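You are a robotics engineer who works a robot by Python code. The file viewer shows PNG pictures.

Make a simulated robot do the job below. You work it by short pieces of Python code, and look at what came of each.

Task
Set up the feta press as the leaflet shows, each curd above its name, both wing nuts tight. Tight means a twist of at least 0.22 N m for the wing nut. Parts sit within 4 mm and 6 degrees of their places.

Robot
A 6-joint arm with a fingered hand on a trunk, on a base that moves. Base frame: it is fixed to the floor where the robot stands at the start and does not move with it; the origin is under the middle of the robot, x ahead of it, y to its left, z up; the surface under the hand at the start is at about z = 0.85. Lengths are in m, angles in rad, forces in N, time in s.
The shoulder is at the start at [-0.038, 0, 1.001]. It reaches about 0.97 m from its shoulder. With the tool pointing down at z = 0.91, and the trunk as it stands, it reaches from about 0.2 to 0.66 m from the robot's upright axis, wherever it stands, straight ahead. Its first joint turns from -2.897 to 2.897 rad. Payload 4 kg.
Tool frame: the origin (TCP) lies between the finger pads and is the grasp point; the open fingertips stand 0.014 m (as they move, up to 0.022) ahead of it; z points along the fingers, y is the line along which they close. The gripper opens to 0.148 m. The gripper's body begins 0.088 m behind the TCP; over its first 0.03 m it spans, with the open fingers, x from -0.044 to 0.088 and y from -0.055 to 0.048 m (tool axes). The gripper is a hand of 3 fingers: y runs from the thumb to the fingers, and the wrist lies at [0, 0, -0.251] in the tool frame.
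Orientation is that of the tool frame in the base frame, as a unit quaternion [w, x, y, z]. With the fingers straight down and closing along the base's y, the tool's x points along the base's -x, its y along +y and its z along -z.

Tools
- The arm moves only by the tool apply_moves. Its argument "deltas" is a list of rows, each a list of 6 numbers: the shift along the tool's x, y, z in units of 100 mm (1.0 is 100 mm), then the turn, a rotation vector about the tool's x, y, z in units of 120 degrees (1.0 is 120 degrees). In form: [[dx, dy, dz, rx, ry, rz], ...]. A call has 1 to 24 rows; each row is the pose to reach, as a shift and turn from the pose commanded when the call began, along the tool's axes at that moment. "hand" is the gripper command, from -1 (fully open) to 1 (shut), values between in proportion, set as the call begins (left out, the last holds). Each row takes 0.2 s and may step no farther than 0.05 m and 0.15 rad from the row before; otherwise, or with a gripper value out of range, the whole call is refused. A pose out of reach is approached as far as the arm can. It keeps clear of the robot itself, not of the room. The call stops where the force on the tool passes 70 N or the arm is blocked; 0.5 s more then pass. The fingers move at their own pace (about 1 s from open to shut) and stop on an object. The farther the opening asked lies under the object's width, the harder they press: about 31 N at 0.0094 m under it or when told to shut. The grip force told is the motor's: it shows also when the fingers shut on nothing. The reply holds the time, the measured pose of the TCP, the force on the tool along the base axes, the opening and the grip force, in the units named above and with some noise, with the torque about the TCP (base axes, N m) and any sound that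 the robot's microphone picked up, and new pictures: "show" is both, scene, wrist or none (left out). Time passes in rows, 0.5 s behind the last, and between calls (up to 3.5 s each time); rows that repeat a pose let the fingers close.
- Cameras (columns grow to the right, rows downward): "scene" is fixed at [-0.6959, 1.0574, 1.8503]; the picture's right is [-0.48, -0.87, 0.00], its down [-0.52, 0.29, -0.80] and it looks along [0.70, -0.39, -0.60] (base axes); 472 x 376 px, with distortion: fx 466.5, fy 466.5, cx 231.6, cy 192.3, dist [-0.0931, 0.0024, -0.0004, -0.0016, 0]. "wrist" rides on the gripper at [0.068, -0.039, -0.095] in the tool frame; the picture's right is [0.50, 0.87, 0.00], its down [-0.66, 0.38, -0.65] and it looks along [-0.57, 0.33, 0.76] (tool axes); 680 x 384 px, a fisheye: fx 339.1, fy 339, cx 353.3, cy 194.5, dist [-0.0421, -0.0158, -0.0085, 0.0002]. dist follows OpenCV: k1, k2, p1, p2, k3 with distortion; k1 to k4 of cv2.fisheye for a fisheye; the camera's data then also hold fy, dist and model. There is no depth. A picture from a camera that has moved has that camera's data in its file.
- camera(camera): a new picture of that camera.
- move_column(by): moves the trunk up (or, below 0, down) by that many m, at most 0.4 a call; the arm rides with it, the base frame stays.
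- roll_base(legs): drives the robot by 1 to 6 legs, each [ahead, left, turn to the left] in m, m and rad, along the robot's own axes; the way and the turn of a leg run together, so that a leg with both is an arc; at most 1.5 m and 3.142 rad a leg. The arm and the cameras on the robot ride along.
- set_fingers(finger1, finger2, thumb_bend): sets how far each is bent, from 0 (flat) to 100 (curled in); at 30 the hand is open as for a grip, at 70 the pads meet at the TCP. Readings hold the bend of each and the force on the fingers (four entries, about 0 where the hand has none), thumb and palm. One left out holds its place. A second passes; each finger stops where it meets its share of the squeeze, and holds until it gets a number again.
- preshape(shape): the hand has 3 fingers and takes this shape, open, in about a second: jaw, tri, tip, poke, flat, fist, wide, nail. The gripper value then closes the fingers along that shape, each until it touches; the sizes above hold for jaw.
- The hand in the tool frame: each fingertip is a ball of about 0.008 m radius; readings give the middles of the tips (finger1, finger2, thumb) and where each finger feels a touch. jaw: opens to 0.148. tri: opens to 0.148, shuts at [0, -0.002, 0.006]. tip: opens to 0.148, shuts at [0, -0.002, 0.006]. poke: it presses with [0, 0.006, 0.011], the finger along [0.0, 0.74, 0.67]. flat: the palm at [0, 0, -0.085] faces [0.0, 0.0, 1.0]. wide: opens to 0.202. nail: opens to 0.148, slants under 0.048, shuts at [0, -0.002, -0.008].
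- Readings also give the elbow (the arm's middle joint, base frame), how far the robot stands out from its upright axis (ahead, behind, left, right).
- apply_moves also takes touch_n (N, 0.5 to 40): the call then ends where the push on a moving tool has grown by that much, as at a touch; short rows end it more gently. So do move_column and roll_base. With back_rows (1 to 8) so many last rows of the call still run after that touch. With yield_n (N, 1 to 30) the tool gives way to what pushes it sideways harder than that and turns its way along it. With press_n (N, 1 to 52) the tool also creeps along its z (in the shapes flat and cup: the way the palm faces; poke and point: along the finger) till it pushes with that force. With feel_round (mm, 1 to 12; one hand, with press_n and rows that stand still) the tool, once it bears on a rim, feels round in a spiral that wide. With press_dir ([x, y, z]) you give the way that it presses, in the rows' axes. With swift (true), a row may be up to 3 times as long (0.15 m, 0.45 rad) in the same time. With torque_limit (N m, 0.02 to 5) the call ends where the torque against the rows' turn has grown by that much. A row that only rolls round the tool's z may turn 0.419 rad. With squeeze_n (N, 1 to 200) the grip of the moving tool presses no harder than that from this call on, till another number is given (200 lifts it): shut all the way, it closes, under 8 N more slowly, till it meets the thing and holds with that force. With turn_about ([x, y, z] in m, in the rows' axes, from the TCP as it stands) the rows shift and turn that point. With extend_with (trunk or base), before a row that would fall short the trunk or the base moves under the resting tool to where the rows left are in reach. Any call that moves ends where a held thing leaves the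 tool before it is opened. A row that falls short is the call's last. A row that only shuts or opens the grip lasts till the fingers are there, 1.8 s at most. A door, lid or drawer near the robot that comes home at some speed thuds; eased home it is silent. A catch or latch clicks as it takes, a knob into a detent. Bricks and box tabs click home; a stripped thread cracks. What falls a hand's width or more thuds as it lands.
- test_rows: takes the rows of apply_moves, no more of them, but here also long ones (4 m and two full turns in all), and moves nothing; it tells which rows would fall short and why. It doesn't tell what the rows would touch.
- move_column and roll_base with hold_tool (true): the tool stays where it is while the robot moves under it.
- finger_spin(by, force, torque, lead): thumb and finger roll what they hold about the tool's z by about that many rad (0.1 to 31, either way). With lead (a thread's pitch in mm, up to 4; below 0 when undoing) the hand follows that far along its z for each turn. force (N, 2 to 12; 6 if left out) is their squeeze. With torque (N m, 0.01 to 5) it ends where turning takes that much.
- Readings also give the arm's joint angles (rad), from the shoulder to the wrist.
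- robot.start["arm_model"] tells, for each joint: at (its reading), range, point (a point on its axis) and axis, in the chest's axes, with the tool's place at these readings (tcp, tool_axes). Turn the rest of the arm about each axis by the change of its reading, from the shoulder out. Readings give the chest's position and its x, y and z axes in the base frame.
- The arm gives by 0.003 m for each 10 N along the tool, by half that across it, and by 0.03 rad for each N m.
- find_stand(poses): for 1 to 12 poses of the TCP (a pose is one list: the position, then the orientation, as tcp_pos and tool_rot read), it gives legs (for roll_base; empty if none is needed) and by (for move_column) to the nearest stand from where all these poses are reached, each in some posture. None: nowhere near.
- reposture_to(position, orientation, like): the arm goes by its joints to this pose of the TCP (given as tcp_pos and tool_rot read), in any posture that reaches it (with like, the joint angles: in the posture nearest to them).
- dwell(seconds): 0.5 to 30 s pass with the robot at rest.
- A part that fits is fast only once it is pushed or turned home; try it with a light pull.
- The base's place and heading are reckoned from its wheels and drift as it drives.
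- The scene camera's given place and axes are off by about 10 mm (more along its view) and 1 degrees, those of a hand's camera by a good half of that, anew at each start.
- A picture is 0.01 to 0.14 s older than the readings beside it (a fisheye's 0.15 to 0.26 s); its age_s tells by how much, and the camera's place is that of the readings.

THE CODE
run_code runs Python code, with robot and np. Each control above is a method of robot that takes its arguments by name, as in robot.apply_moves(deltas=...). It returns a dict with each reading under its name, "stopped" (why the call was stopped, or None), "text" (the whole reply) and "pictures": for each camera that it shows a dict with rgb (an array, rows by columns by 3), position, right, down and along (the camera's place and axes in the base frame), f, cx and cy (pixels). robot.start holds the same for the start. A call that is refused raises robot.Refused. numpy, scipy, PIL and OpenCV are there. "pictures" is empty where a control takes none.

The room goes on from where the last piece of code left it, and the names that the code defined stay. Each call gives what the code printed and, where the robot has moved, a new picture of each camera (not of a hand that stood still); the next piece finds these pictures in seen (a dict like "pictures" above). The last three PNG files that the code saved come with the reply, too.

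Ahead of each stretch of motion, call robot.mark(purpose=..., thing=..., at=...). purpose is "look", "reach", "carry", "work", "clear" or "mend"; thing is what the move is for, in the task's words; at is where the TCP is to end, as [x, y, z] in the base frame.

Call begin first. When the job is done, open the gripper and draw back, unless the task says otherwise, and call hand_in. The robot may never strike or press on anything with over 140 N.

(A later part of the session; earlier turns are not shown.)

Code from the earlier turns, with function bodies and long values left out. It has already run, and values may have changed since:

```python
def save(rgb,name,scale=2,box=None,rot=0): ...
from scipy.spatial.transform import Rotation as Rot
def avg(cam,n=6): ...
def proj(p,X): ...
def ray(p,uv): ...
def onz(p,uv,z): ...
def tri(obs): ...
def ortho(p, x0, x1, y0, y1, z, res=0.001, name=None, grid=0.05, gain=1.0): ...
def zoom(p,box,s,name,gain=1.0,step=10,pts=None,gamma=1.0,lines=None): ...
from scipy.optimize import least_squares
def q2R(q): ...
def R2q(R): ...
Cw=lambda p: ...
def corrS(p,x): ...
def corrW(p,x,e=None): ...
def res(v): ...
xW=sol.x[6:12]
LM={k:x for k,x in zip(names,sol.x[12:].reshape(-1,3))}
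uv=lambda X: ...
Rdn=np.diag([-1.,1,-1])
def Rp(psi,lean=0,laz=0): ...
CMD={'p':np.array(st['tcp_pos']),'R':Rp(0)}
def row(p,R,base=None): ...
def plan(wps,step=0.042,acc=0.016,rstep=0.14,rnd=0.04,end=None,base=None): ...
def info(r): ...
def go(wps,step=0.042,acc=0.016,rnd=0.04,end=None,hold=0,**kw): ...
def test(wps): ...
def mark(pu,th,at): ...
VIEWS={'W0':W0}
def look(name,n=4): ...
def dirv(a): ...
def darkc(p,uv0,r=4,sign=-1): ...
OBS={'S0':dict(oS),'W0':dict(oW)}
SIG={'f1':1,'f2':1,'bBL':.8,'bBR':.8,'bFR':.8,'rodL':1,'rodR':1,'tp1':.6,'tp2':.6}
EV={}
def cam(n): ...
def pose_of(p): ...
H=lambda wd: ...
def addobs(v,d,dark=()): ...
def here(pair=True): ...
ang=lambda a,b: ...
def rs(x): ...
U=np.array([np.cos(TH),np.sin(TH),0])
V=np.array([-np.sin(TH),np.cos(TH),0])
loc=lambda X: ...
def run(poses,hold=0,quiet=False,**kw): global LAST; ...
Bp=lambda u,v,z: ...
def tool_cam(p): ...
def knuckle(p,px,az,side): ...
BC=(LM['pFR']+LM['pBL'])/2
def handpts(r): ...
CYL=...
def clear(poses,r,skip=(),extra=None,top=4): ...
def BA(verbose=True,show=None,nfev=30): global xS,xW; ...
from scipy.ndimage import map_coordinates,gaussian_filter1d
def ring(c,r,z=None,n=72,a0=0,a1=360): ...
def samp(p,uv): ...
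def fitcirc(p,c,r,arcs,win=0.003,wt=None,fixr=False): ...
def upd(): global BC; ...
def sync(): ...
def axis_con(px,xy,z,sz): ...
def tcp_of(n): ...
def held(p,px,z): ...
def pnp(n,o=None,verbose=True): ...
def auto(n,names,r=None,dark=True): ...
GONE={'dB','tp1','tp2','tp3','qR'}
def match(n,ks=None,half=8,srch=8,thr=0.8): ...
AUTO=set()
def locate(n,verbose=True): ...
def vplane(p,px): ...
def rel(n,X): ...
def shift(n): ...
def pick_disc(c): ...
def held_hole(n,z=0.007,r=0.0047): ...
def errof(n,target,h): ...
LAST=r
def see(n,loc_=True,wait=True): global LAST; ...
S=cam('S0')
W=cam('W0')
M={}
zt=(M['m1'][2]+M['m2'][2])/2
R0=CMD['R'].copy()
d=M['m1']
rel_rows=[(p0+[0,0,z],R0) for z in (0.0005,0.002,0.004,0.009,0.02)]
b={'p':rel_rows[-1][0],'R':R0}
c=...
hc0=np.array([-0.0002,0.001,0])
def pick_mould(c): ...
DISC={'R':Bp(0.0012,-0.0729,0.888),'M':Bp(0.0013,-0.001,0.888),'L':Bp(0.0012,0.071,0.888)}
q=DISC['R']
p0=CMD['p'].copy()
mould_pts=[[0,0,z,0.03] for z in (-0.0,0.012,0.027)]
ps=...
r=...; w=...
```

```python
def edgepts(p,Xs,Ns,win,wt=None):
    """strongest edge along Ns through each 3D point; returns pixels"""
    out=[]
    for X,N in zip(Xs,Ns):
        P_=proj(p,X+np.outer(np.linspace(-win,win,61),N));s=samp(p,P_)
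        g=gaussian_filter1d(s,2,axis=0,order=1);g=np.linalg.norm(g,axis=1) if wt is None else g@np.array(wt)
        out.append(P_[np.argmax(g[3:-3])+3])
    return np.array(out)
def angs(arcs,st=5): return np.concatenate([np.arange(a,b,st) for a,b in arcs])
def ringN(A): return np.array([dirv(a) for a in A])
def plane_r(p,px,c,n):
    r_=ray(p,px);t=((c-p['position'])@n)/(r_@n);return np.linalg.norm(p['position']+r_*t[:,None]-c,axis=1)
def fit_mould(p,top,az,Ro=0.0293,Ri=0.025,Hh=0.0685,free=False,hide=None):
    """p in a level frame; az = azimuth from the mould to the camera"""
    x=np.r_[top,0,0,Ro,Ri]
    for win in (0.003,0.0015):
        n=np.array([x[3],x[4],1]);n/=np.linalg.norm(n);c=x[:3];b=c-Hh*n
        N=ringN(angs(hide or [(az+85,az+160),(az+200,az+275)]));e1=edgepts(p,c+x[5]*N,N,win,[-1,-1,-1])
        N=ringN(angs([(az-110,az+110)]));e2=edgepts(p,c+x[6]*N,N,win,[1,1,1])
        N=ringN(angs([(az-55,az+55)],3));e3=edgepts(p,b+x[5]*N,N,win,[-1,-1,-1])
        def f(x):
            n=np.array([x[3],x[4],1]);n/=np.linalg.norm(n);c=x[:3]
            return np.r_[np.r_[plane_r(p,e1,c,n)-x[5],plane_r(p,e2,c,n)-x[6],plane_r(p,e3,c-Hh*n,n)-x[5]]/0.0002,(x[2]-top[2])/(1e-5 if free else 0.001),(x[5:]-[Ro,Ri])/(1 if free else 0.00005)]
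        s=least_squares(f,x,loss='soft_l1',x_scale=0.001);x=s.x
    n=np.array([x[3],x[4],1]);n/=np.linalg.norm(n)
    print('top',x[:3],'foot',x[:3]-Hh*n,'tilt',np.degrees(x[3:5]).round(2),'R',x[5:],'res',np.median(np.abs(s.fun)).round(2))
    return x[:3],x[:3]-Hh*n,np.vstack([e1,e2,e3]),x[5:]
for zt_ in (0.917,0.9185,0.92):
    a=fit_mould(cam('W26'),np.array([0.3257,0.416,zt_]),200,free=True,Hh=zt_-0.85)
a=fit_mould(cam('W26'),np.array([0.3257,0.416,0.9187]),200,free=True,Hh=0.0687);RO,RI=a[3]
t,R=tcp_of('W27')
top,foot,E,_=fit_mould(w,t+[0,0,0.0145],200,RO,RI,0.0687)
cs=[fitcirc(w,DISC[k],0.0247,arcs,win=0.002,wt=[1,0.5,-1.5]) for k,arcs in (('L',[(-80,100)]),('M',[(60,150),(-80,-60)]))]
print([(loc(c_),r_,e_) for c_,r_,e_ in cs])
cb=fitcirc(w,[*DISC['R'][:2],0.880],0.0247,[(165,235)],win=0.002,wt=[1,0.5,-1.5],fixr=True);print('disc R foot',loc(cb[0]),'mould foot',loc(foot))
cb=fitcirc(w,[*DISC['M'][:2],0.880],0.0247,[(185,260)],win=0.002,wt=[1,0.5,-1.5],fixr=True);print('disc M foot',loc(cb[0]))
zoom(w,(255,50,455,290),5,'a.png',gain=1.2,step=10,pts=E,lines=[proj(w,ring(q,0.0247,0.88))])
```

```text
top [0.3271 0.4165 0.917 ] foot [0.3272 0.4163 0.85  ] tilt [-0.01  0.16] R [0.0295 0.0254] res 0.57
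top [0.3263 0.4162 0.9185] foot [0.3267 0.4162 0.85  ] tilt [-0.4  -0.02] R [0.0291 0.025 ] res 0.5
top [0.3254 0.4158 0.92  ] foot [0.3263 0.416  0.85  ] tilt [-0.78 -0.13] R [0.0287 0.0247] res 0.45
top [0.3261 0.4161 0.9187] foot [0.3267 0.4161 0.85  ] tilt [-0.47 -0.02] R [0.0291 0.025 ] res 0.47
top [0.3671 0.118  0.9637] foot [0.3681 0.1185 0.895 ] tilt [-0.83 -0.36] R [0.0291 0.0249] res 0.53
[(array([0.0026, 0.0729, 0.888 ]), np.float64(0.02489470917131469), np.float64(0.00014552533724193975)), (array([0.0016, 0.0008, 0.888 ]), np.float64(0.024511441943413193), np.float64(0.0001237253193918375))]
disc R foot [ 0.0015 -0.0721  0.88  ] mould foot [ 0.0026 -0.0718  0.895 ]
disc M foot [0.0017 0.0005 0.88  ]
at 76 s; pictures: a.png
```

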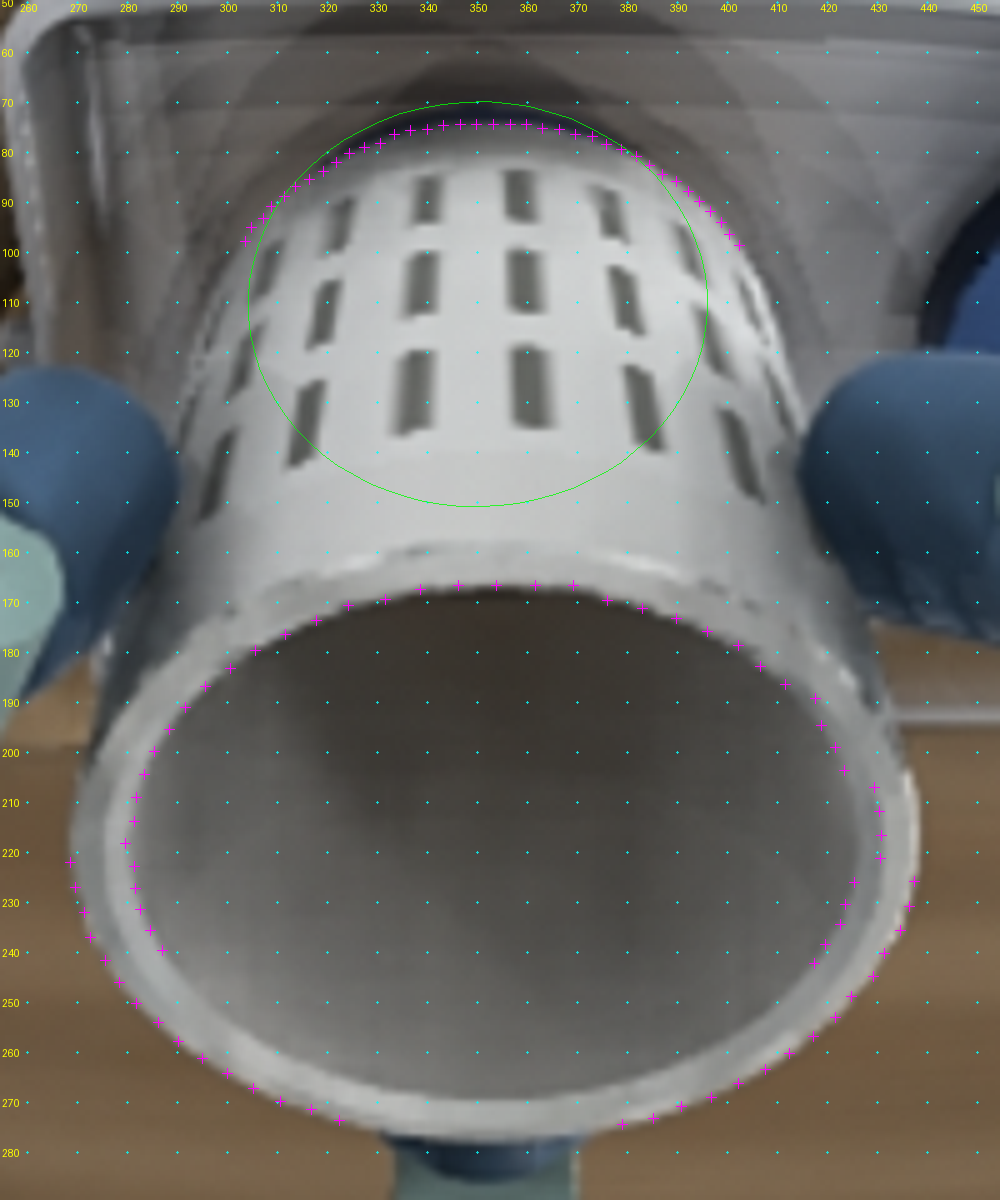

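```python
RO,RI,HH=0.0295,0.0254,0.067
top,foot,E,_=fit_mould(w,t+[0,0,0.0125],200,RO,RI,HH)
cR=fitcirc(w,[*DISC['R'][:2],0.880],0.0247,[(165,235)],win=0.002,wt=[1,0.5,-1.5],fixr=True)[0]
e=cR-foot;print(e,loc(foot),loc(cR))
shift('W27');p0=CMD['p']+[e[0],e[1],0]
r=go([([p0[0],p0[1],p0[2]-0.003],None),([p0[0],p0[1],0.930],None)],step=0.003,acc=0.003,touch_n=4,rnd=0.001)
w=see('W28');t,R=tcp_of('W28');print(t)
top,foot,E,_=fit_mould(w,t+[0,0,0.0125],200,RO,RI,HH);print(loc(foot))
zoom(w,(255,50,455,290),5,'a.png',gain=1.2,step=10,pts=E)
```

```text
top [0.3675 0.1182 0.9631] foot [0.3682 0.1185 0.8962] tilt [-0.54 -0.23] R [0.0295 0.025 ] res 0.45
[-0.001  -0.0006 -0.0162] [ 0.0026 -0.0718  0.8962] [ 0.0015 -0.0721  0.88  ]
t 77.6 stop: stopped in row 7: the force on the tool changed by as much as was asked; the commanded pose now lies on the row's line, as far along as the tool got | tcp [0.3656, 0.1171, 0.9375] d_mm [-0.5  0.8 -1.4] drot [0.     0.     0.0003] F [0.4, 0.0, 1.0] M [-0.04, 0.0, -0.04] w 0.0535 gf 7.9 [7.2, 8.3, 0.0, 0.1, 8.1, 0.1]
    ['touch: [[0.0251, 0.0146, 0.0051], [-0.026, 0.0156, 0.0057], [-0.0009, -0.028, 0.0064]]', "joints allow a turn about the tool's z of: [4.014, -1.92]", "stopped in row 7: the force on the tool changed by as much as was asked; the commanded pose now lies on the row's line, as far along as the tool got"]
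pnp [ 0.0014 -0.0007 -0.0008  0.0018  0.0003 -0.0001] sd [0.0002 0.0003 0.0003] {'washR': (0.2, -0.2), 'slvR': (-0.9, 0.5), 'bFR': (0.3, 1.3), 'gR': (0.0, -0.4), 'n2': (-0.3, 2.8), 'barR': (0.3, -0.1), 'pFR': (-0.2, -0.2), 'pFL': (0.1, 0.0)}
[0.3664 0.1166 0.9382]
top [0.3672 0.1183 0.9517] foot [0.3678 0.118  0.8847] tilt [-0.5   0.25] R [0.0296 0.0252] res 0.92
[ 0.0021 -0.0721  0.8847]
at 78 s; pictures: scene, wrist, a.png
```

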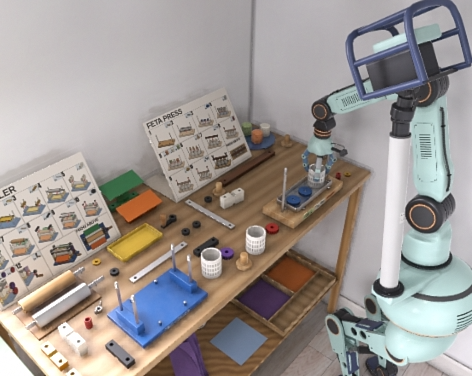

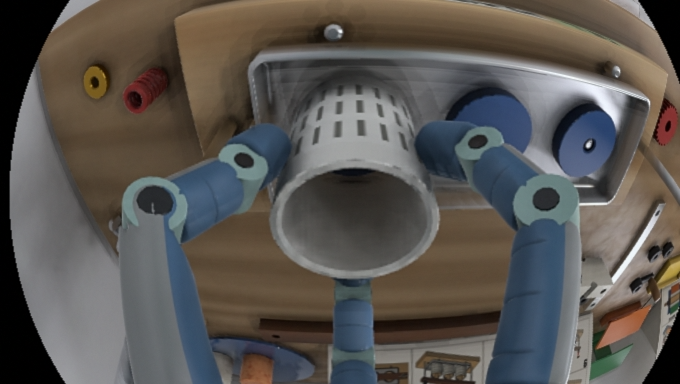

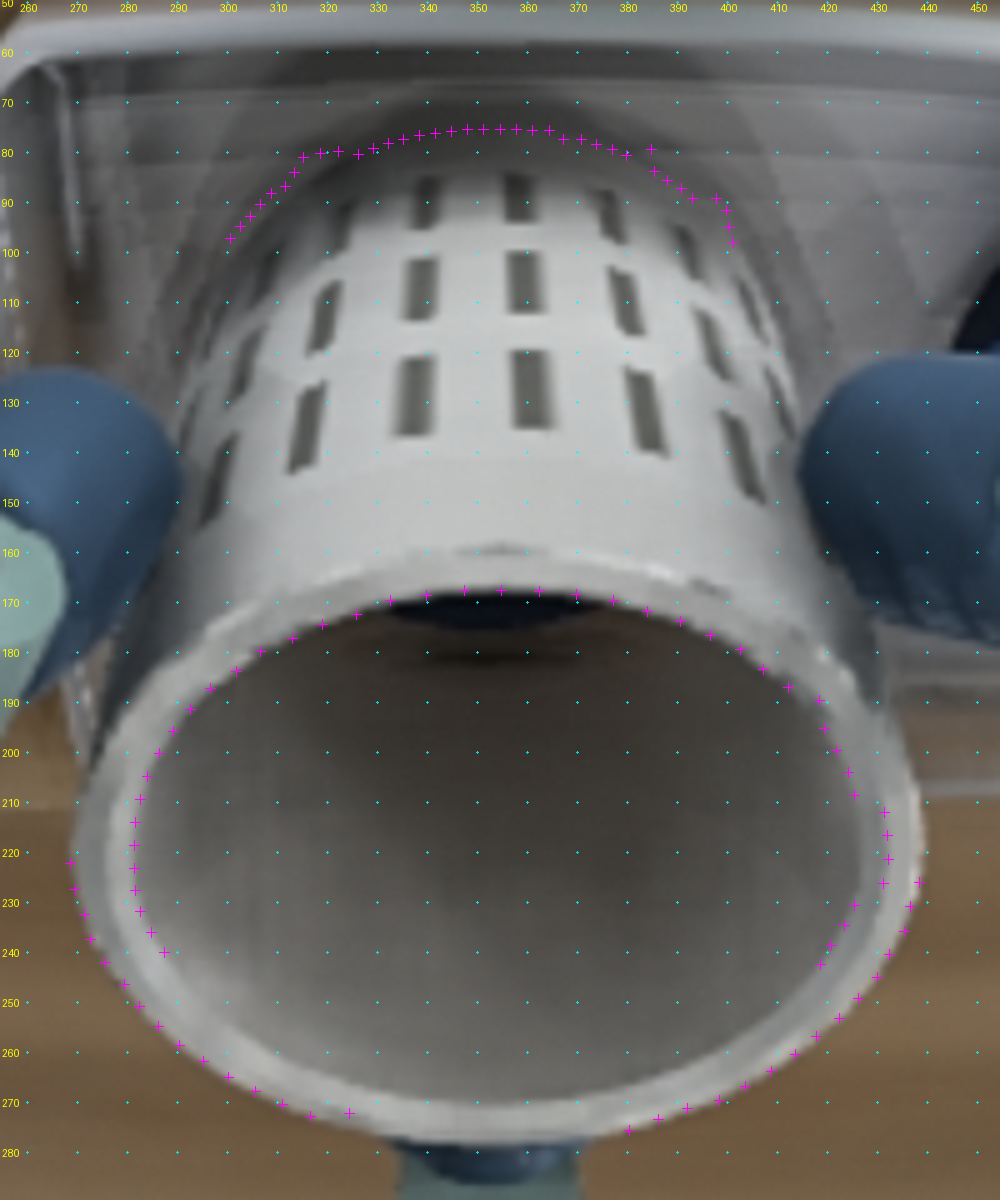

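```python
shift('W28')
CYL['mR']=(0.0015,-0.072,0.03,0.952)
p0=CMD['p'].copy();R0=CMD['R'].copy();d=M['m2'].copy();d[2]=0.917
rel_rows=[(p0+[0,0,z],R0) for z in (0.0,0.001)]
b={'p':rel_rows[-1][0],'R':R0}
ps=plan([(p0+[0,0,0.045],R0),(Bp(-0.095,0.06,0.985),None),(Bp(-0.095,0.19,0.975),None),([d[0],d[1],0.955],None)],rnd=0.05,base=b)
test(ps)
if clear(rel_rows+ps,0.046,skip=['tray','board','mR'])>0.006:
    mark('clear','mould',p0+[0,0,0.04])
    r=run(rel_rows+ps[:2],hand=H(0.075))
    mark('reach','mould',[d[0],d[1],0.905])
    r=run(ps[2:])
    w=see('W29');t,R=tcp_of('W29');print(t,t-CMD['p'])
    top,foot,E,_=fit_mould(w,d,200,RO,RI,HH);c=(top+foot)/2
    zoom(w,(0,0,680,384),2.3,'a.png',gain=1.1,step=20,pts=E)
```

```text
would fall short: row 11, 12, 13, 14 (row 11: the arm would meet the robot's body; short by 0.03 m and 0.0 rad; another posture of the arm reaches the last pose; with extend_with the robot looks for a place from which the rows are in reach)
16 rows [('rodR', (0.012, 2)), ('rodL', (0.024, 10)), ('m2', (0.025, 15)), ('f2', (0.05, 15))]
t 80.2 stop: None | tcp [0.3607, 0.1192, 0.9772] d_mm [-0.8 -0.7 -0.9] drot [ 0.0018 -0.0022  0.0003] F [0.4, 0.1, 0.7] M [0.0, 0.01, 0.03] w 0.075 gf 0.0 [0.1, 0.0, 0.0, 0.0, 0.1, 0.1]
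    ["joints allow a turn about the tool's z of: [4.014, -1.92]"]
t 82.5 stop: None | tcp [0.1916, 0.3571, 0.9698] d_mm [ -18.5 -112.7   14.8] drot [0.     0.     0.0003] F [-0.7, -0.1, -0.8] M [0.01, -0.04, -0.02] w 0.075 gf 0.1 [0.0, 0.0, 0.0, 0.1, 0.0, 0.0]
    ["out of reach, approached as far as the arm can: row 9 (row 9: the arm would meet the robot's body; short by 0.029 m and 0.0 rad)", "joints allow a turn about the tool's z of: [3.142, -2.793]"]
pnp [-0.0003 -0.0013 -0.0002 -0.0007  0.0029  0.0001] sd [0.0005 0.0004 0.0007] {'slvR': (1.1, -0.0), 'barL': (-0.4, -0.4), 'wbR': (0.4, -0.3), 'bBL': (-0.6, 0.4), 'bFR': (-0.5, 1.6), 'gR': (-0.0, -0.1), 'bk1': (0.6, 0.1), 's1a': (-0.1, 0.2), 's1b': (-0.1, 0.4), 'n1': (-0.5, 0.0), 'n2': (0.6, -0.3), 'crank': (-0.1, -0.0)}
[0.1926 0.3578 0.9707] [-0.0174 -0.112   0.0157]
top [0.2096 0.472  0.9151] foot [0.2114 0.4732 0.8481] tilt [-1.53 -1.06] R [0.0292 0.0255] res 2.12
at 83 s; pictures: scene, wrist, a.png
```

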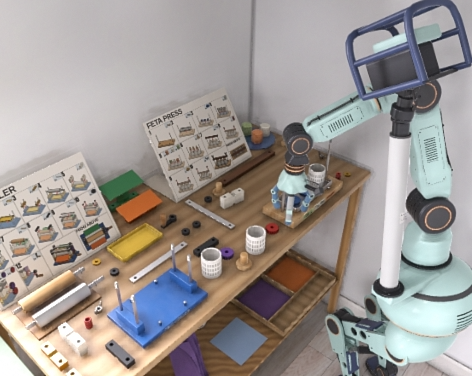

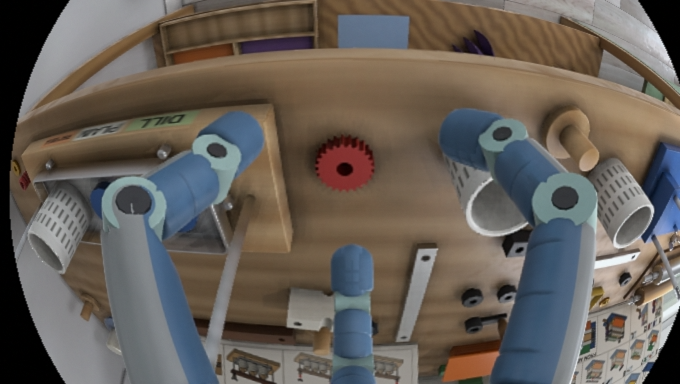

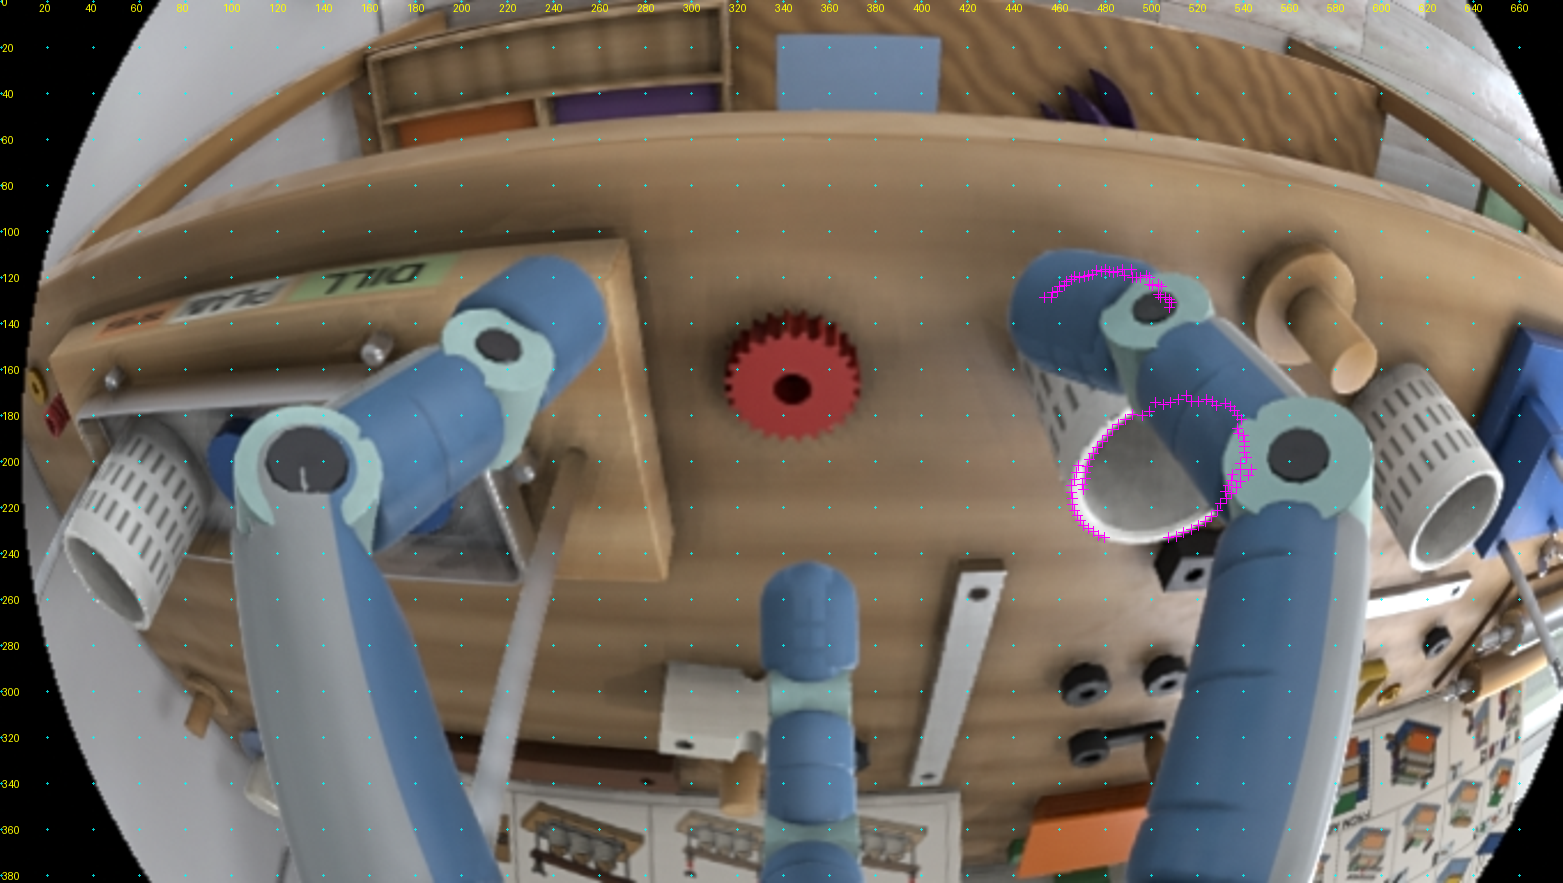

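```python
shift('W29');S=cam('S0')
X,rs_=tri([(S,(335.3,277.5)),(w,(160,25))]);print('tray on shelf',loc(X),rs_)
X,rs_=tri([(S,(210.5,340.5)),(w,(408,16))]);print('cloth',loc(X),rs_)
X,rs_=tri([(S,(240.5,364.7)),(w,(408,16))]);print('cloth',loc(X),rs_)
X,rs_=tri([(S,(267,340.3)),(w,(337,15))]);print('cloth',loc(X),rs_)
print('shelf edge',loc(onz(S,[(283,334),(250,374)],X[2])),'origin',loc(np.zeros(3)))
pq=lambda p,R:list(map(float,p))+list(map(float,R2q(R)))
for d_ in (0.64,0.65,0.66,0.67,0.68,0.69,0.70):
    print(d_,robot.find_stand(poses=[pq([d_,0,0.895],Rp(-10))])['text'].replace('\n',' '),robot.test_rows(deltas=[row([0.3,0.2,1.12],Rp(-10)),row([d_,0,0.895],Rp(-10))])['text'].split('\n')[0][:150])
for lean in (0,10,15,20):
    L_=[pq(M['m3'],Rp(-10)),pq(LM['f2'],Rp(-10)),pq(LM['cG'],Rp(-20,lean,10)),pq(LM['cW'],Rp(-20,lean,10)),pq(Bp(0,0.072,0.98),Rp(-10,lean,20)),pq(Bp(0,-0.072,0.98),Rp(-10,lean,20)),pq(Bp(0,-0.1375,1.07),Rp(-10))]
    print(lean,robot.find_stand(poses=L_)['text'].replace('\n',' '))
```

```text
tray on shelf [-0.0598 -0.2857  0.2598] [array([0.2, 0.4]), array([-0.3,  0.6])]
cloth [0.0297 0.3706 0.3356] [array([17.8,  6.7]), array([13.6, 28.8])]
cloth [-0.0197  0.352   0.2453] [array([0.3, 0.2]), array([-0. ,  0.5])]
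cloth [-0.0171  0.1809  0.2254] [array([-0.2,  0.1]), array([-0.4, -0.2])]
shelf edge [[-0.0489  0.1104  0.2254]
 [-0.0651  0.3491  0.2254]] origin [-0.3838 -0.0564  0.    ]
0.64 legs: [[0.15, 0.075, 0.0]] by: 0.1 every row is in reach
0.65 legs: [[0.15, 0.075, 0.0]] by: 0.1 every row is in reach
0.66 legs: [[0.15, 0.075, 0.0]] by: 0.1 every row is in reach
0.67 legs: [[0.15, 0.075, 0.0]] by: 0.1 every row is in reach
0.68 legs: [[0.15, 0.075, 0.0]] by: 0.1 would fall short: row 2 (row 2: the arm is stretched; short by 0.012 m and 0.0 rad; the last pose is in reach with the trunk moved by 0.05 m; with ext
0.69 legs: [[0.15, 0.075, 0.0]] by: 0.1 would fall short: row 2 (row 2: the arm is stretched; short by 0.026 m and 0.0 rad; the last pose is in reach with the trunk moved by 0.1 m; with exte
0.7 legs: [[0.15, 0.075, 0.0]] by: 0.1 would fall short: row 2 (row 2: the arm is stretched; short by 0.038 m and 0.0 rad; the last pose is in reach with the trunk moved by 0.15 m; with ext
0 legs: None by: None
10 legs: None by: None
15 legs: None by: None
20 legs: None by: None
at 83 s; pictures: scene, wrist
```

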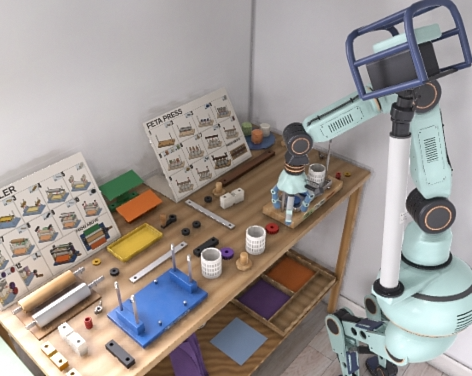

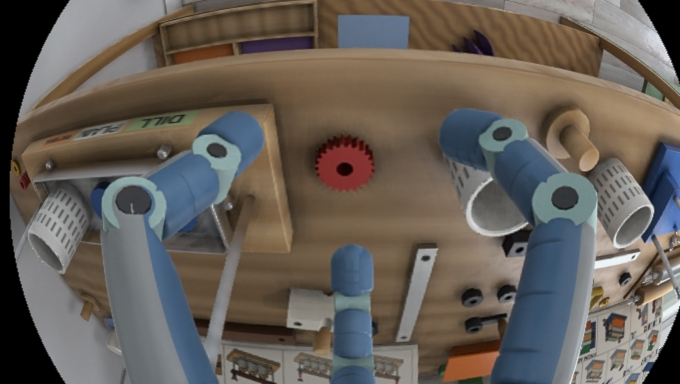

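```python
def fake(stand,p,R,dz):
    u0,v0,hd=stand;o=u0*U+v0*V;Rz=Rot.from_euler('z',-hd,degrees=True).as_matrix()
    return Rz@(np.asarray(p)-o)-[0,0,dz],Rz@R
def tst(stand,p,R,dz):
    p2,R2=fake(stand,p,R,dz)
    t=robot.test_rows(deltas=[row([0.36,0.1,1.0],Rp(-10)),row(p2,R2)])['text'].split('\n')[0]
    return 'ok' if t.startswith('every') else t[t.find('(')+7:][:110]
for d_ in (0.71,0.72,0.73): print(d_,tst((0,0,0),[d_,0,0.895],Rp(-10),0))
for stand in [(0.14,0.02,30),(0.16,0.01,32)]:
    print(stand)
    for nm,p_,R_ in [('m3',M['m3']*[1,1,0]+[0,0,.96],Rp(-10)),('m2',M['m2']*[1,1,0]+[0,0,.96],Rp(-10)),('f2',LM['f2']*[1,1,0]+[0,0,.96],Rp(-10)),('G0',LM['cG'],Rp(-20)),('G10',LM['cG'],Rp(-20,10,5)),('W',LM['cW'],Rp(-20)),('O',LM['cO'],Rp(-20)),
       ('M',Bp(0,0,0.935),Rp(-10)),('M10',Bp(0,0,0.975),Rp(-10,10,20)),('R',Bp(0,-0.072,0.975),Rp(-10)),('rodR',Bp(0,-0.1375,1.10),Rp(-10)),('rodL',Bp(0,0.1375,1.10),Rp(-10)),('wash',LM['washR']+[0,0,.01],Rp(-10)),('slv',LM['slvR'],Rp(-10))]:
        print('  ',nm,tst(stand,p_,R_,0.14))
```

```text
0.71  the arm is stretched; short by 0.045 m and 0.0 rad; the last pose is in reach with the trunk moved by 0.15 m;
0.72  the arm is stretched; short by 0.057 m and 0.0 rad; no clear posture reaches the last pose from here; it does
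0.73  the arm is stretched; short by 0.069 m and 0.0 rad; no clear posture reaches the last pose from here; it does
(0.14, 0.02, 30)
   m3 ok
   m2 ok
   f2 ok
   G0  the arm is stretched; short by 0.056 m and 0.07 rad; no clear posture reaches the last pose from here; it doe
   G10 ok
   W ok
   O ok
   M ok
   M10  joint 3 at its end (1 is at the shoulder); short by 0.026 m and 0.07 rad; the last pose is in reach with the 
   R ok
   rodR ok
   rodL ok
   wash ok
   slv ok
(0.16, 0.01, 32)
   m3 ok
   m2 ok
   f2 ok
   G0  the arm is stretched; short by 0.029 m and 0.035 rad; no clear posture reaches the last pose from here; it do
   G10 ok
   W ok
   O ok
   M  joint 3 at its end (1 is at the shoulder); short by 0.012 m and 0.017 rad; the last pose is in reach with the
   M10  joint 3 at its end (1 is at the shoulder); short by 0.042 m and 0.105 rad; the last pose is in reach with the
   R  joint 3 at its end (1 is at the shoulder); short by 0.008 m and 0.017 rad; the last pose is in reach with the
   rodR ok
   rodL ok
   wash ok
   slv  joint 3 at its end (1 is at the shoulder); short by 0.086 m and 0.122 rad; the last pose is in reach with the
at 83 s; pictures: scene, wrist
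```

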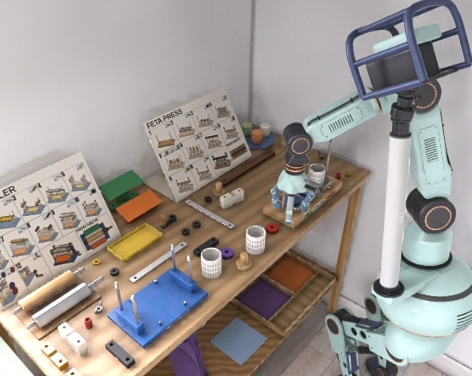

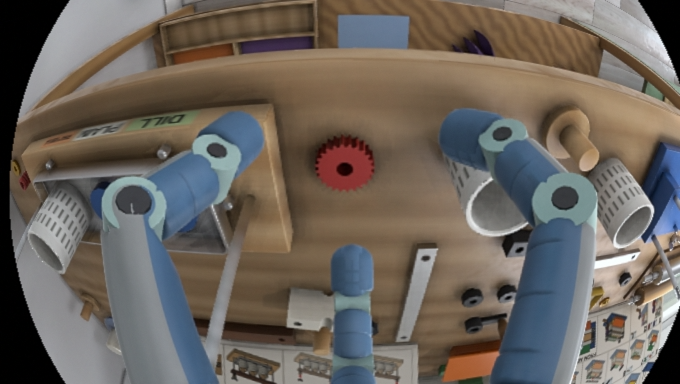

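```python
f=lambda x:np.r_[proj(S,[x[0],x[1]+x[3],x[2]])[0]-(332.5,325.5),proj(S,[x[0],x[1]-x[3],x[2]])[0]-(346.5,314),proj(S,[x[0],-x[1]+x[3],x[2]])[0]-(370,305.5)]
s=least_squares(f,[0.15,0.12,0.37,0.04]);print('knee x,y,z,halfwidth',s.x,s.fun)
print('wheel hub',[onz(S,(379,373),z)[0] for z in (0.08,0.1,0.12)])
am=robot.start['arm_model']
def FK(q):
    T=np.eye(4);pts=[]
    for i in range(7):
        a=np.array(am['axis'][i]);p=np.array(am['point'][i]);pts.append((T@np.r_[p,1])[:3])
        if np.linalg.norm(a)==0: continue
        R=Rot.from_rotvec(a/np.linalg.norm(a)*(q[i]-am['at'][i])).as_matrix();A=np.eye(4);A[:3,:3]=R;A[:3,3]=p-R@p;T=T@A
    return (T@np.r_[am['tcp'],1])[:3],T[:3,:3]@np.array(am['tool_axes']).T,np.array(pts)
for q4 in (0.035,0.2,0.4,2.4,2.5,2.565):
    q_=list(am['at']);q_[3]=q4;P_=FK(q_)[2];print(q4,np.linalg.norm(P_[5]-P_[1]))
print(LAST['joint angles'],LAST['stands out'])
S3=avg('scene',4);zoom(S3,(300,260,472,376),8,'a.png',gain=1.1)
```

```text
knee x,y,z,halfwidth [0.1241 0.1    0.3594 0.0405] [-0.7472 -1.4975  1.0515  2.0934 -0.2965 -0.5849]
wheel hub [array([-0.0317, -0.0472,  0.08  ]), array([-0.0393, -0.0347,  0.1   ]), array([-0.0468, -0.0222,  0.12  ])]
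0.035 0.721269479441107
0.2 0.7240474987088528
0.4 0.7208227225851133
2.4 0.3328585062661063
2.5 0.3004406904174945
2.565 0.27898191664701705
[-1.1, 0.091, 0.0, 1.908, -0.202, 1.059, -0.208] [0.268, 0.316, 0.415, 0.26]
at 83 s; pictures: a.png
```

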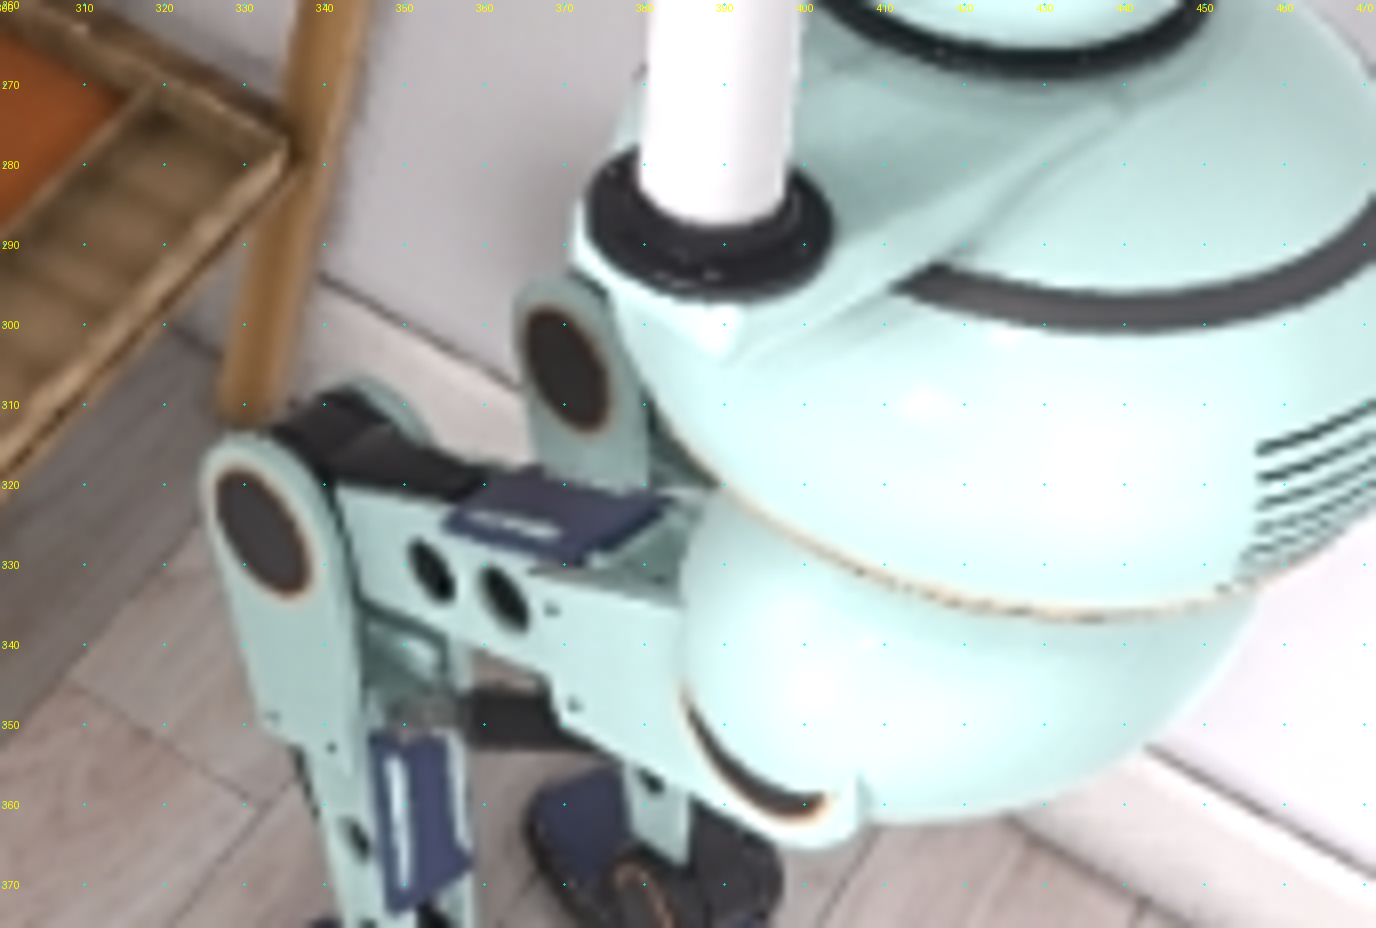

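```python
bad=0
for stand in [(0.146,0.039,28),(0.152,0.003,28)]:
    for nm,p_,R_ in [('m3',M['m3']*[1,1,0]+[0,0,.96],Rp(-10)),('m2',M['m2']*[1,1,0]+[0,0,.96],Rp(-10)),('f2',LM['f2']*[1,1,0]+[0,0,.96],Rp(-10)),('G15',LM['cG'],Rp(-20,15,5)),('W',LM['cW'],Rp(-20,5,5)),('O',LM['cO'],Rp(-20)),
       ('M',Bp(0,0,0.935),Rp(-10)),('L15',Bp(0,0.072,0.975),Rp(-10,15,20)),('rodR',Bp(0,-0.1375,1.10),Rp(-10)),('slv',LM['slvR'],Rp(-10)),('front',Bp(-0.09,0.1375,1.0),Rp(-10))]:
        o=tst(stand,p_,R_,0.0)
        if o!='ok': print(stand,nm,o)
```

```text
at 83 s; pictures: scene, wrist
```

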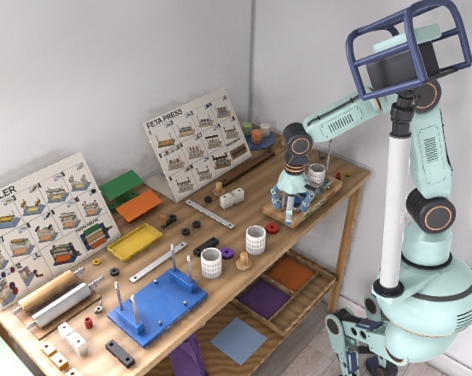

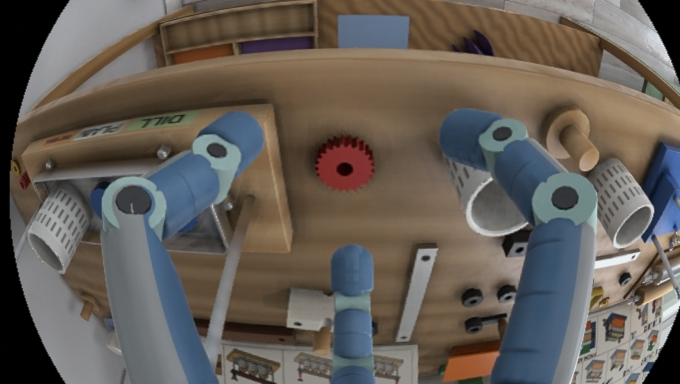

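```python
addobs('W29',dict(VIEWS['W29']['obs']));OBS['W29'].update({'f2':(587.5,159.5)});OBS['W29'].pop('bFR',None)
G={'R':np.eye(3),'t':np.zeros(3)}
_avg=avg
def applyG(p):
    p['position']=G['R']@p['position']+G['t']
    for k in ('right','down','along'): p[k]=G['R']@p[k]
    return p
def avg(cam_,n=6):
    p=_avg(cam_,n);return applyG(p) if cam_=='wrist' else p
def here(pair=False):
    return pose_of(applyG(dict(robot.camera(camera='wrist')['pictures']['wrist'])))
_info=info
def info(r):
    r2=dict(r);r2['tcp_pos']=list(np.round(G['R']@np.array(r['tcp_pos'])+G['t'],4).tolist());r2['tool_rot']=R2q(G['R']@q2R(r['tool_rot']))
    r2['text']='\n'.join(l for l in r['text'].split('\n') if not l.startswith('joints allow') and not l.startswith('stopped'));_info(r2)
h0=LAST['robot x, y, heading'];Rc0=CMD['R'].copy()
mark('reach','mould',[0.125,0.494,0.97])
r=robot.roll_base(legs=[[0.142,0.055,float(np.radians(28))]]);LAST=r;print(r['text'])
CMD['R']=Rot.from_euler('z',r['robot x, y, heading'][2]-h0[2]).as_matrix()@Rc0;CMD['p']=here()[0]
w=see('W30',False)
zoom(w,(0,0,680,384),2.3,'a.png',gain=1.1,step=20,pts=proj(w,[LM[k] for k in LM if k not in GONE]))
```

```text
t: 84.9
tcp_pos: [0.1265, 0.4959, 0.9703]
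tool_rot: [-0.001, -0.158, 0.987, 0.0]
wrist_force: [0.3, 0.2, -0.1]
moment: [0.04, -0.01, -0.03]
width: 0.075
finger_force: 0.1
shape: jaw
bend: [50.0, 50.0, 50.0]
finger forces: [0.0, 0.0, 0.1, 0.0, 0.0, 0.0]
fingertips: [[0.0386, 0.0238, 0.0063], [-0.0408, 0.023, 0.0055], [0.0004, -0.0446, 0.006]]
joint angles: [-1.1, 0.091, 0.0, 1.908, -0.202, 1.061, -0.208]
elbow: [0.1508, 0.1768, 1.358]
trunk travel left (down, up): [-0.15, 0.167]
robot x, y, heading: [0.1227, 0.0844, 0.491]
stands out: [0.268, 0.316, 0.415, 0.26]
chest position: [0.0664, 0.0556, 1.0073]
chest axes: [[0.8648, 0.4623, -0.1958], [-0.4714, 0.8819, 0.0], [0.1727, 0.0923, 0.9806]]
at 85 s; pictures: scene, wrist, a.png
```

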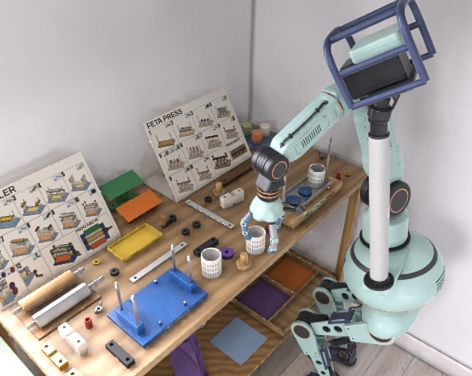

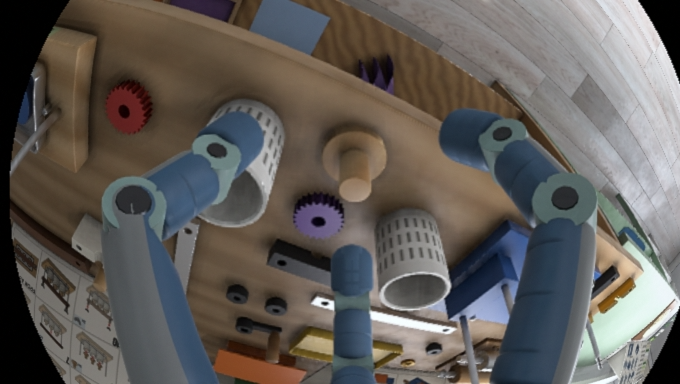

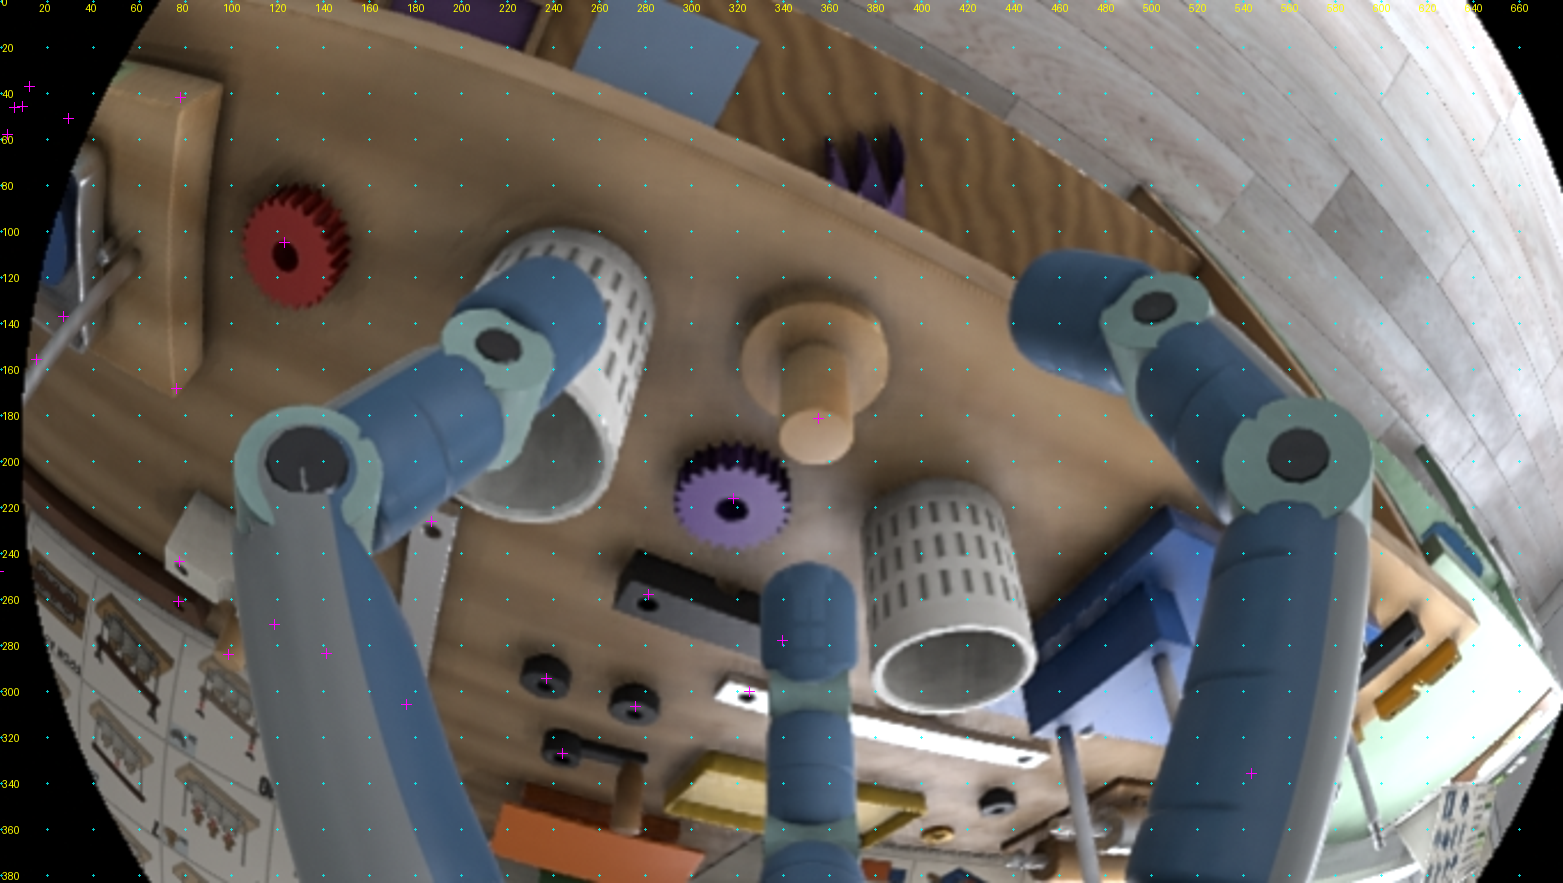

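```python
def reloc(n,o,xy=0.03):
    ks=[k for k in o if k in LM];X=np.array([LM[k] for k in ks]);q_=np.array([o[k] for k in ks]);sg=np.array([SIG.get(k,0.4) for k in ks])
    se=np.array([xy,xy,0.002,0.003,0.003,0.05])
    f=lambda e:np.r_[((proj(corrW(VIEWS[n],xW,e),X)-q_)/sg[:,None]).ravel(),e/se]
    s=least_squares(f,np.zeros(6),loss='soft_l1',x_scale=0.001);e=s.x
    print('drift',e,{k:tuple(r.round(1).tolist()) for k,r in zip(ks,proj(corrW(VIEWS[n],xW,e),X)-q_)})
    t,_=pose_of(VIEWS[n]);Rz=Rot.from_euler('z',e[5]).as_matrix();tt=t-Rz@t+[e[0],e[1],0]
    G['R'],G['t']=Rz@G['R'],Rz@G['t']+tt
    p=VIEWS[n];p['position']=Rz@p['position']+tt
    for k in ('right','down','along'): p[k]=Rz@p[k]
    CMD['p']=Rz@CMD['p']+tt;CMD['R']=Rz@CMD['R'];p['cmd']=dict(CMD);EV.pop(n,None)
    return pnp(n,o)
addobs('W30',{'gR':(123.7,111),'gP':(317.6,220.8),'bk1':(281,261.5),'s1a':(187.7,230),'s2a':(324.5,302),'n1':(236.5,296.5),'n2':(275,308.5),'crank':(243,328.5),'f2':(354.5,189),'bBL':(75,171),'wbR':(78,246)},dark={'gR':8,'gP':9,'bk1':6,'s1a':5,'s2a':5,'wbR':4})
w=reloc('W30',OBS['W30'])
BA(show=['f2','gR','gP','s2a']);upd();w=cam('W30');print(EV['W30'],BC)
top,foot,E,_=fit_mould(w,M['m3']*[1,1,0]+[0,0,0.917],245,RO,RI,HH,hide=[(330,520)]);M['m3']=(top+foot)/2
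shift('W30');print(Rot.from_matrix(CMD['R']@Rdn).as_euler('zyx',degrees=True),Rot.from_matrix(tcp_of('W30')[1]@Rdn).as_euler('zyx',degrees=True))
def safe(ps):
    t=robot.test_rows(deltas=[row(p,R) for p,R in ps[:24]])['text'].split('\n')[0]
    if not t.startswith('every'): print(t)
    return t.startswith('every')
d=M['m2'].copy();d[2]=0.917
ps=plan([([d[0],d[1],0.955],Rp(-10))])
if clear(ps,0.046)>0.006 and safe(ps):
    mark('reach','mould',[d[0],d[1],0.905])
    r=run(ps)
    w=see('W31');t,R=tcp_of('W31');print(t,t-CMD['p'])
    top,foot,E,_=fit_mould(w,d,200,RO,RI,HH);c=(top+foot)/2
    zoom(w,(0,0,680,384),2.3,'a.png',gain=1.1,step=20,pts=E)
```

```text
drift [-0.004  -0.0049 -0.0007  0.004   0.0007  0.0064] {'gR': (0.0, -0.0), 'gP': (-0.1, 0.3), 'bk1': (-0.1, -0.6), 's1a': (-0.2, -0.4), 's2a': (-0.3, -0.2), 'n1': (0.3, 0.6), 'n2': (0.2, 0.4), 'crank': (0.5, 0.1), 'f2': (0.4, 0.3), 'bBL': (1.9, 2.2), 'wbR': (-0.2, -0.9)}
pnp [-0.      0.     -0.0006  0.0036  0.0008 -0.0001] sd [0.0004 0.0005 0.0005] {'gR': (0.1, -0.1), 'gP': (-0.2, 0.2), 'bk1': (-0.1, -0.7), 's1a': (-0.2, -0.4), 's2a': (-0.3, -0.2), 'n1': (0.3, 0.6), 'n2': (0.2, 0.4), 'crank': (0.5, 0.2), 'f2': (0.4, 0.3), 'bBL': (2.0, 2.2), 'wbR': (-0.2, -1.0)}
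cost 85.8 xS [-0.0078  0.0039  0.0035 -0.0123 -0.0068  0.0046] xW [ 0.0047 -0.0029  0.0016 -0.0077  0.0071  0.0039] sd [0.0007 0.0005 0.0013 0.0014 0.0014 0.0018]
gR [0.2568 0.3766 0.8616] [-0.0132  0.2088] {'S0': (-0.0, 0.0), 'W0': (-0.0, 0.1), 'W4': (-0.1, 0.1), 'W5': (0.2, -0.0), 'W9': (0.1, 0.0), 'W29': (-0.2, -0.1), 'W30': (0.1, 0.0)}
gP [0.2239 0.5639 0.8617] [0.0204 0.396 ] {'S0': (-0.1, 0.1), 'W0': (0.0, -0.1), 'W26': (-0.1, -0.0), 'W30': (0.0, 0.1)}
s2a [0.3239 0.6698 0.8554] [0.1507 0.4611] {'S0': (-0.2, 0.1), 'W0': (0.1, -0.0), 'W30': (-0.1, -0.1)}
f2 [0.1618 0.5399 0.8903] [-0.0461  0.3949] {'S0': (-0.5, 0.9), 'W0': (-0.4, -0.2), 'W29': (-0.3, -0.3), 'W30': (0.2, 0.3)}
[-0.0001  0.0004 -0.0003  0.0037  0.0005  0.0001] [0.341  0.1852 0.8766]
top [0.1808 0.6332 0.9201] foot [0.1807 0.6348 0.8531] tilt [ 0.13 -1.33] R [0.0294 0.0254] res 1.62
[18.5561  0.     -0.    ] [18.4139  0.0106  0.3344]
6 rows [('m2', (0.025, 5)), ('f2', (0.05, 5)), ('m3', (0.089, 0)), ('gR', (0.091, 5))]
t 87.2 stop: None | tcp [0.2079, 0.4691, 0.9546] d_mm [-2.2 -0.7 -0.4] drot [ 0.0018 -0.0022  0.0027] F [-0.5, 0.4, 0.2] M [0.01, 0.01, -0.04] w 0.075 gf 0.1 [0.0, 0.1, 0.0, 0.0, 0.1, 0.0]
pnp [-0.0008  0.0008 -0.0005  0.0039  0.0003 -0.0027] sd [0.0003 0.0004 0.0004] {'barL': (-1.8, -0.8), 'wbR': (-1.7, -1.2), 'gR': (0.1, 0.3), 'bk1': (-0.2, -0.5), 'bk2': (-0.4, -0.4), 's1a': (0.5, 0.3), 's2a': (-0.1, -0.2), 'n1': (0.5, 0.8), 'n2': (0.2, 0.7), 'n3': (0.3, -0.4), 'wbL': (0.0, 0.3), 'crank': (0.4, 0.5), 'barR': (-0.1, -0.1)}
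[0.2083 0.471  0.9542] [-0.0018  0.0012 -0.0008]
top [0.2075 0.4706 0.9183] foot [0.2074 0.4702 0.8513] tilt [0.05 0.29] R [0.0294 0.0257] res 0.82
at 88 s; pictures: scene, wrist, a.png
```

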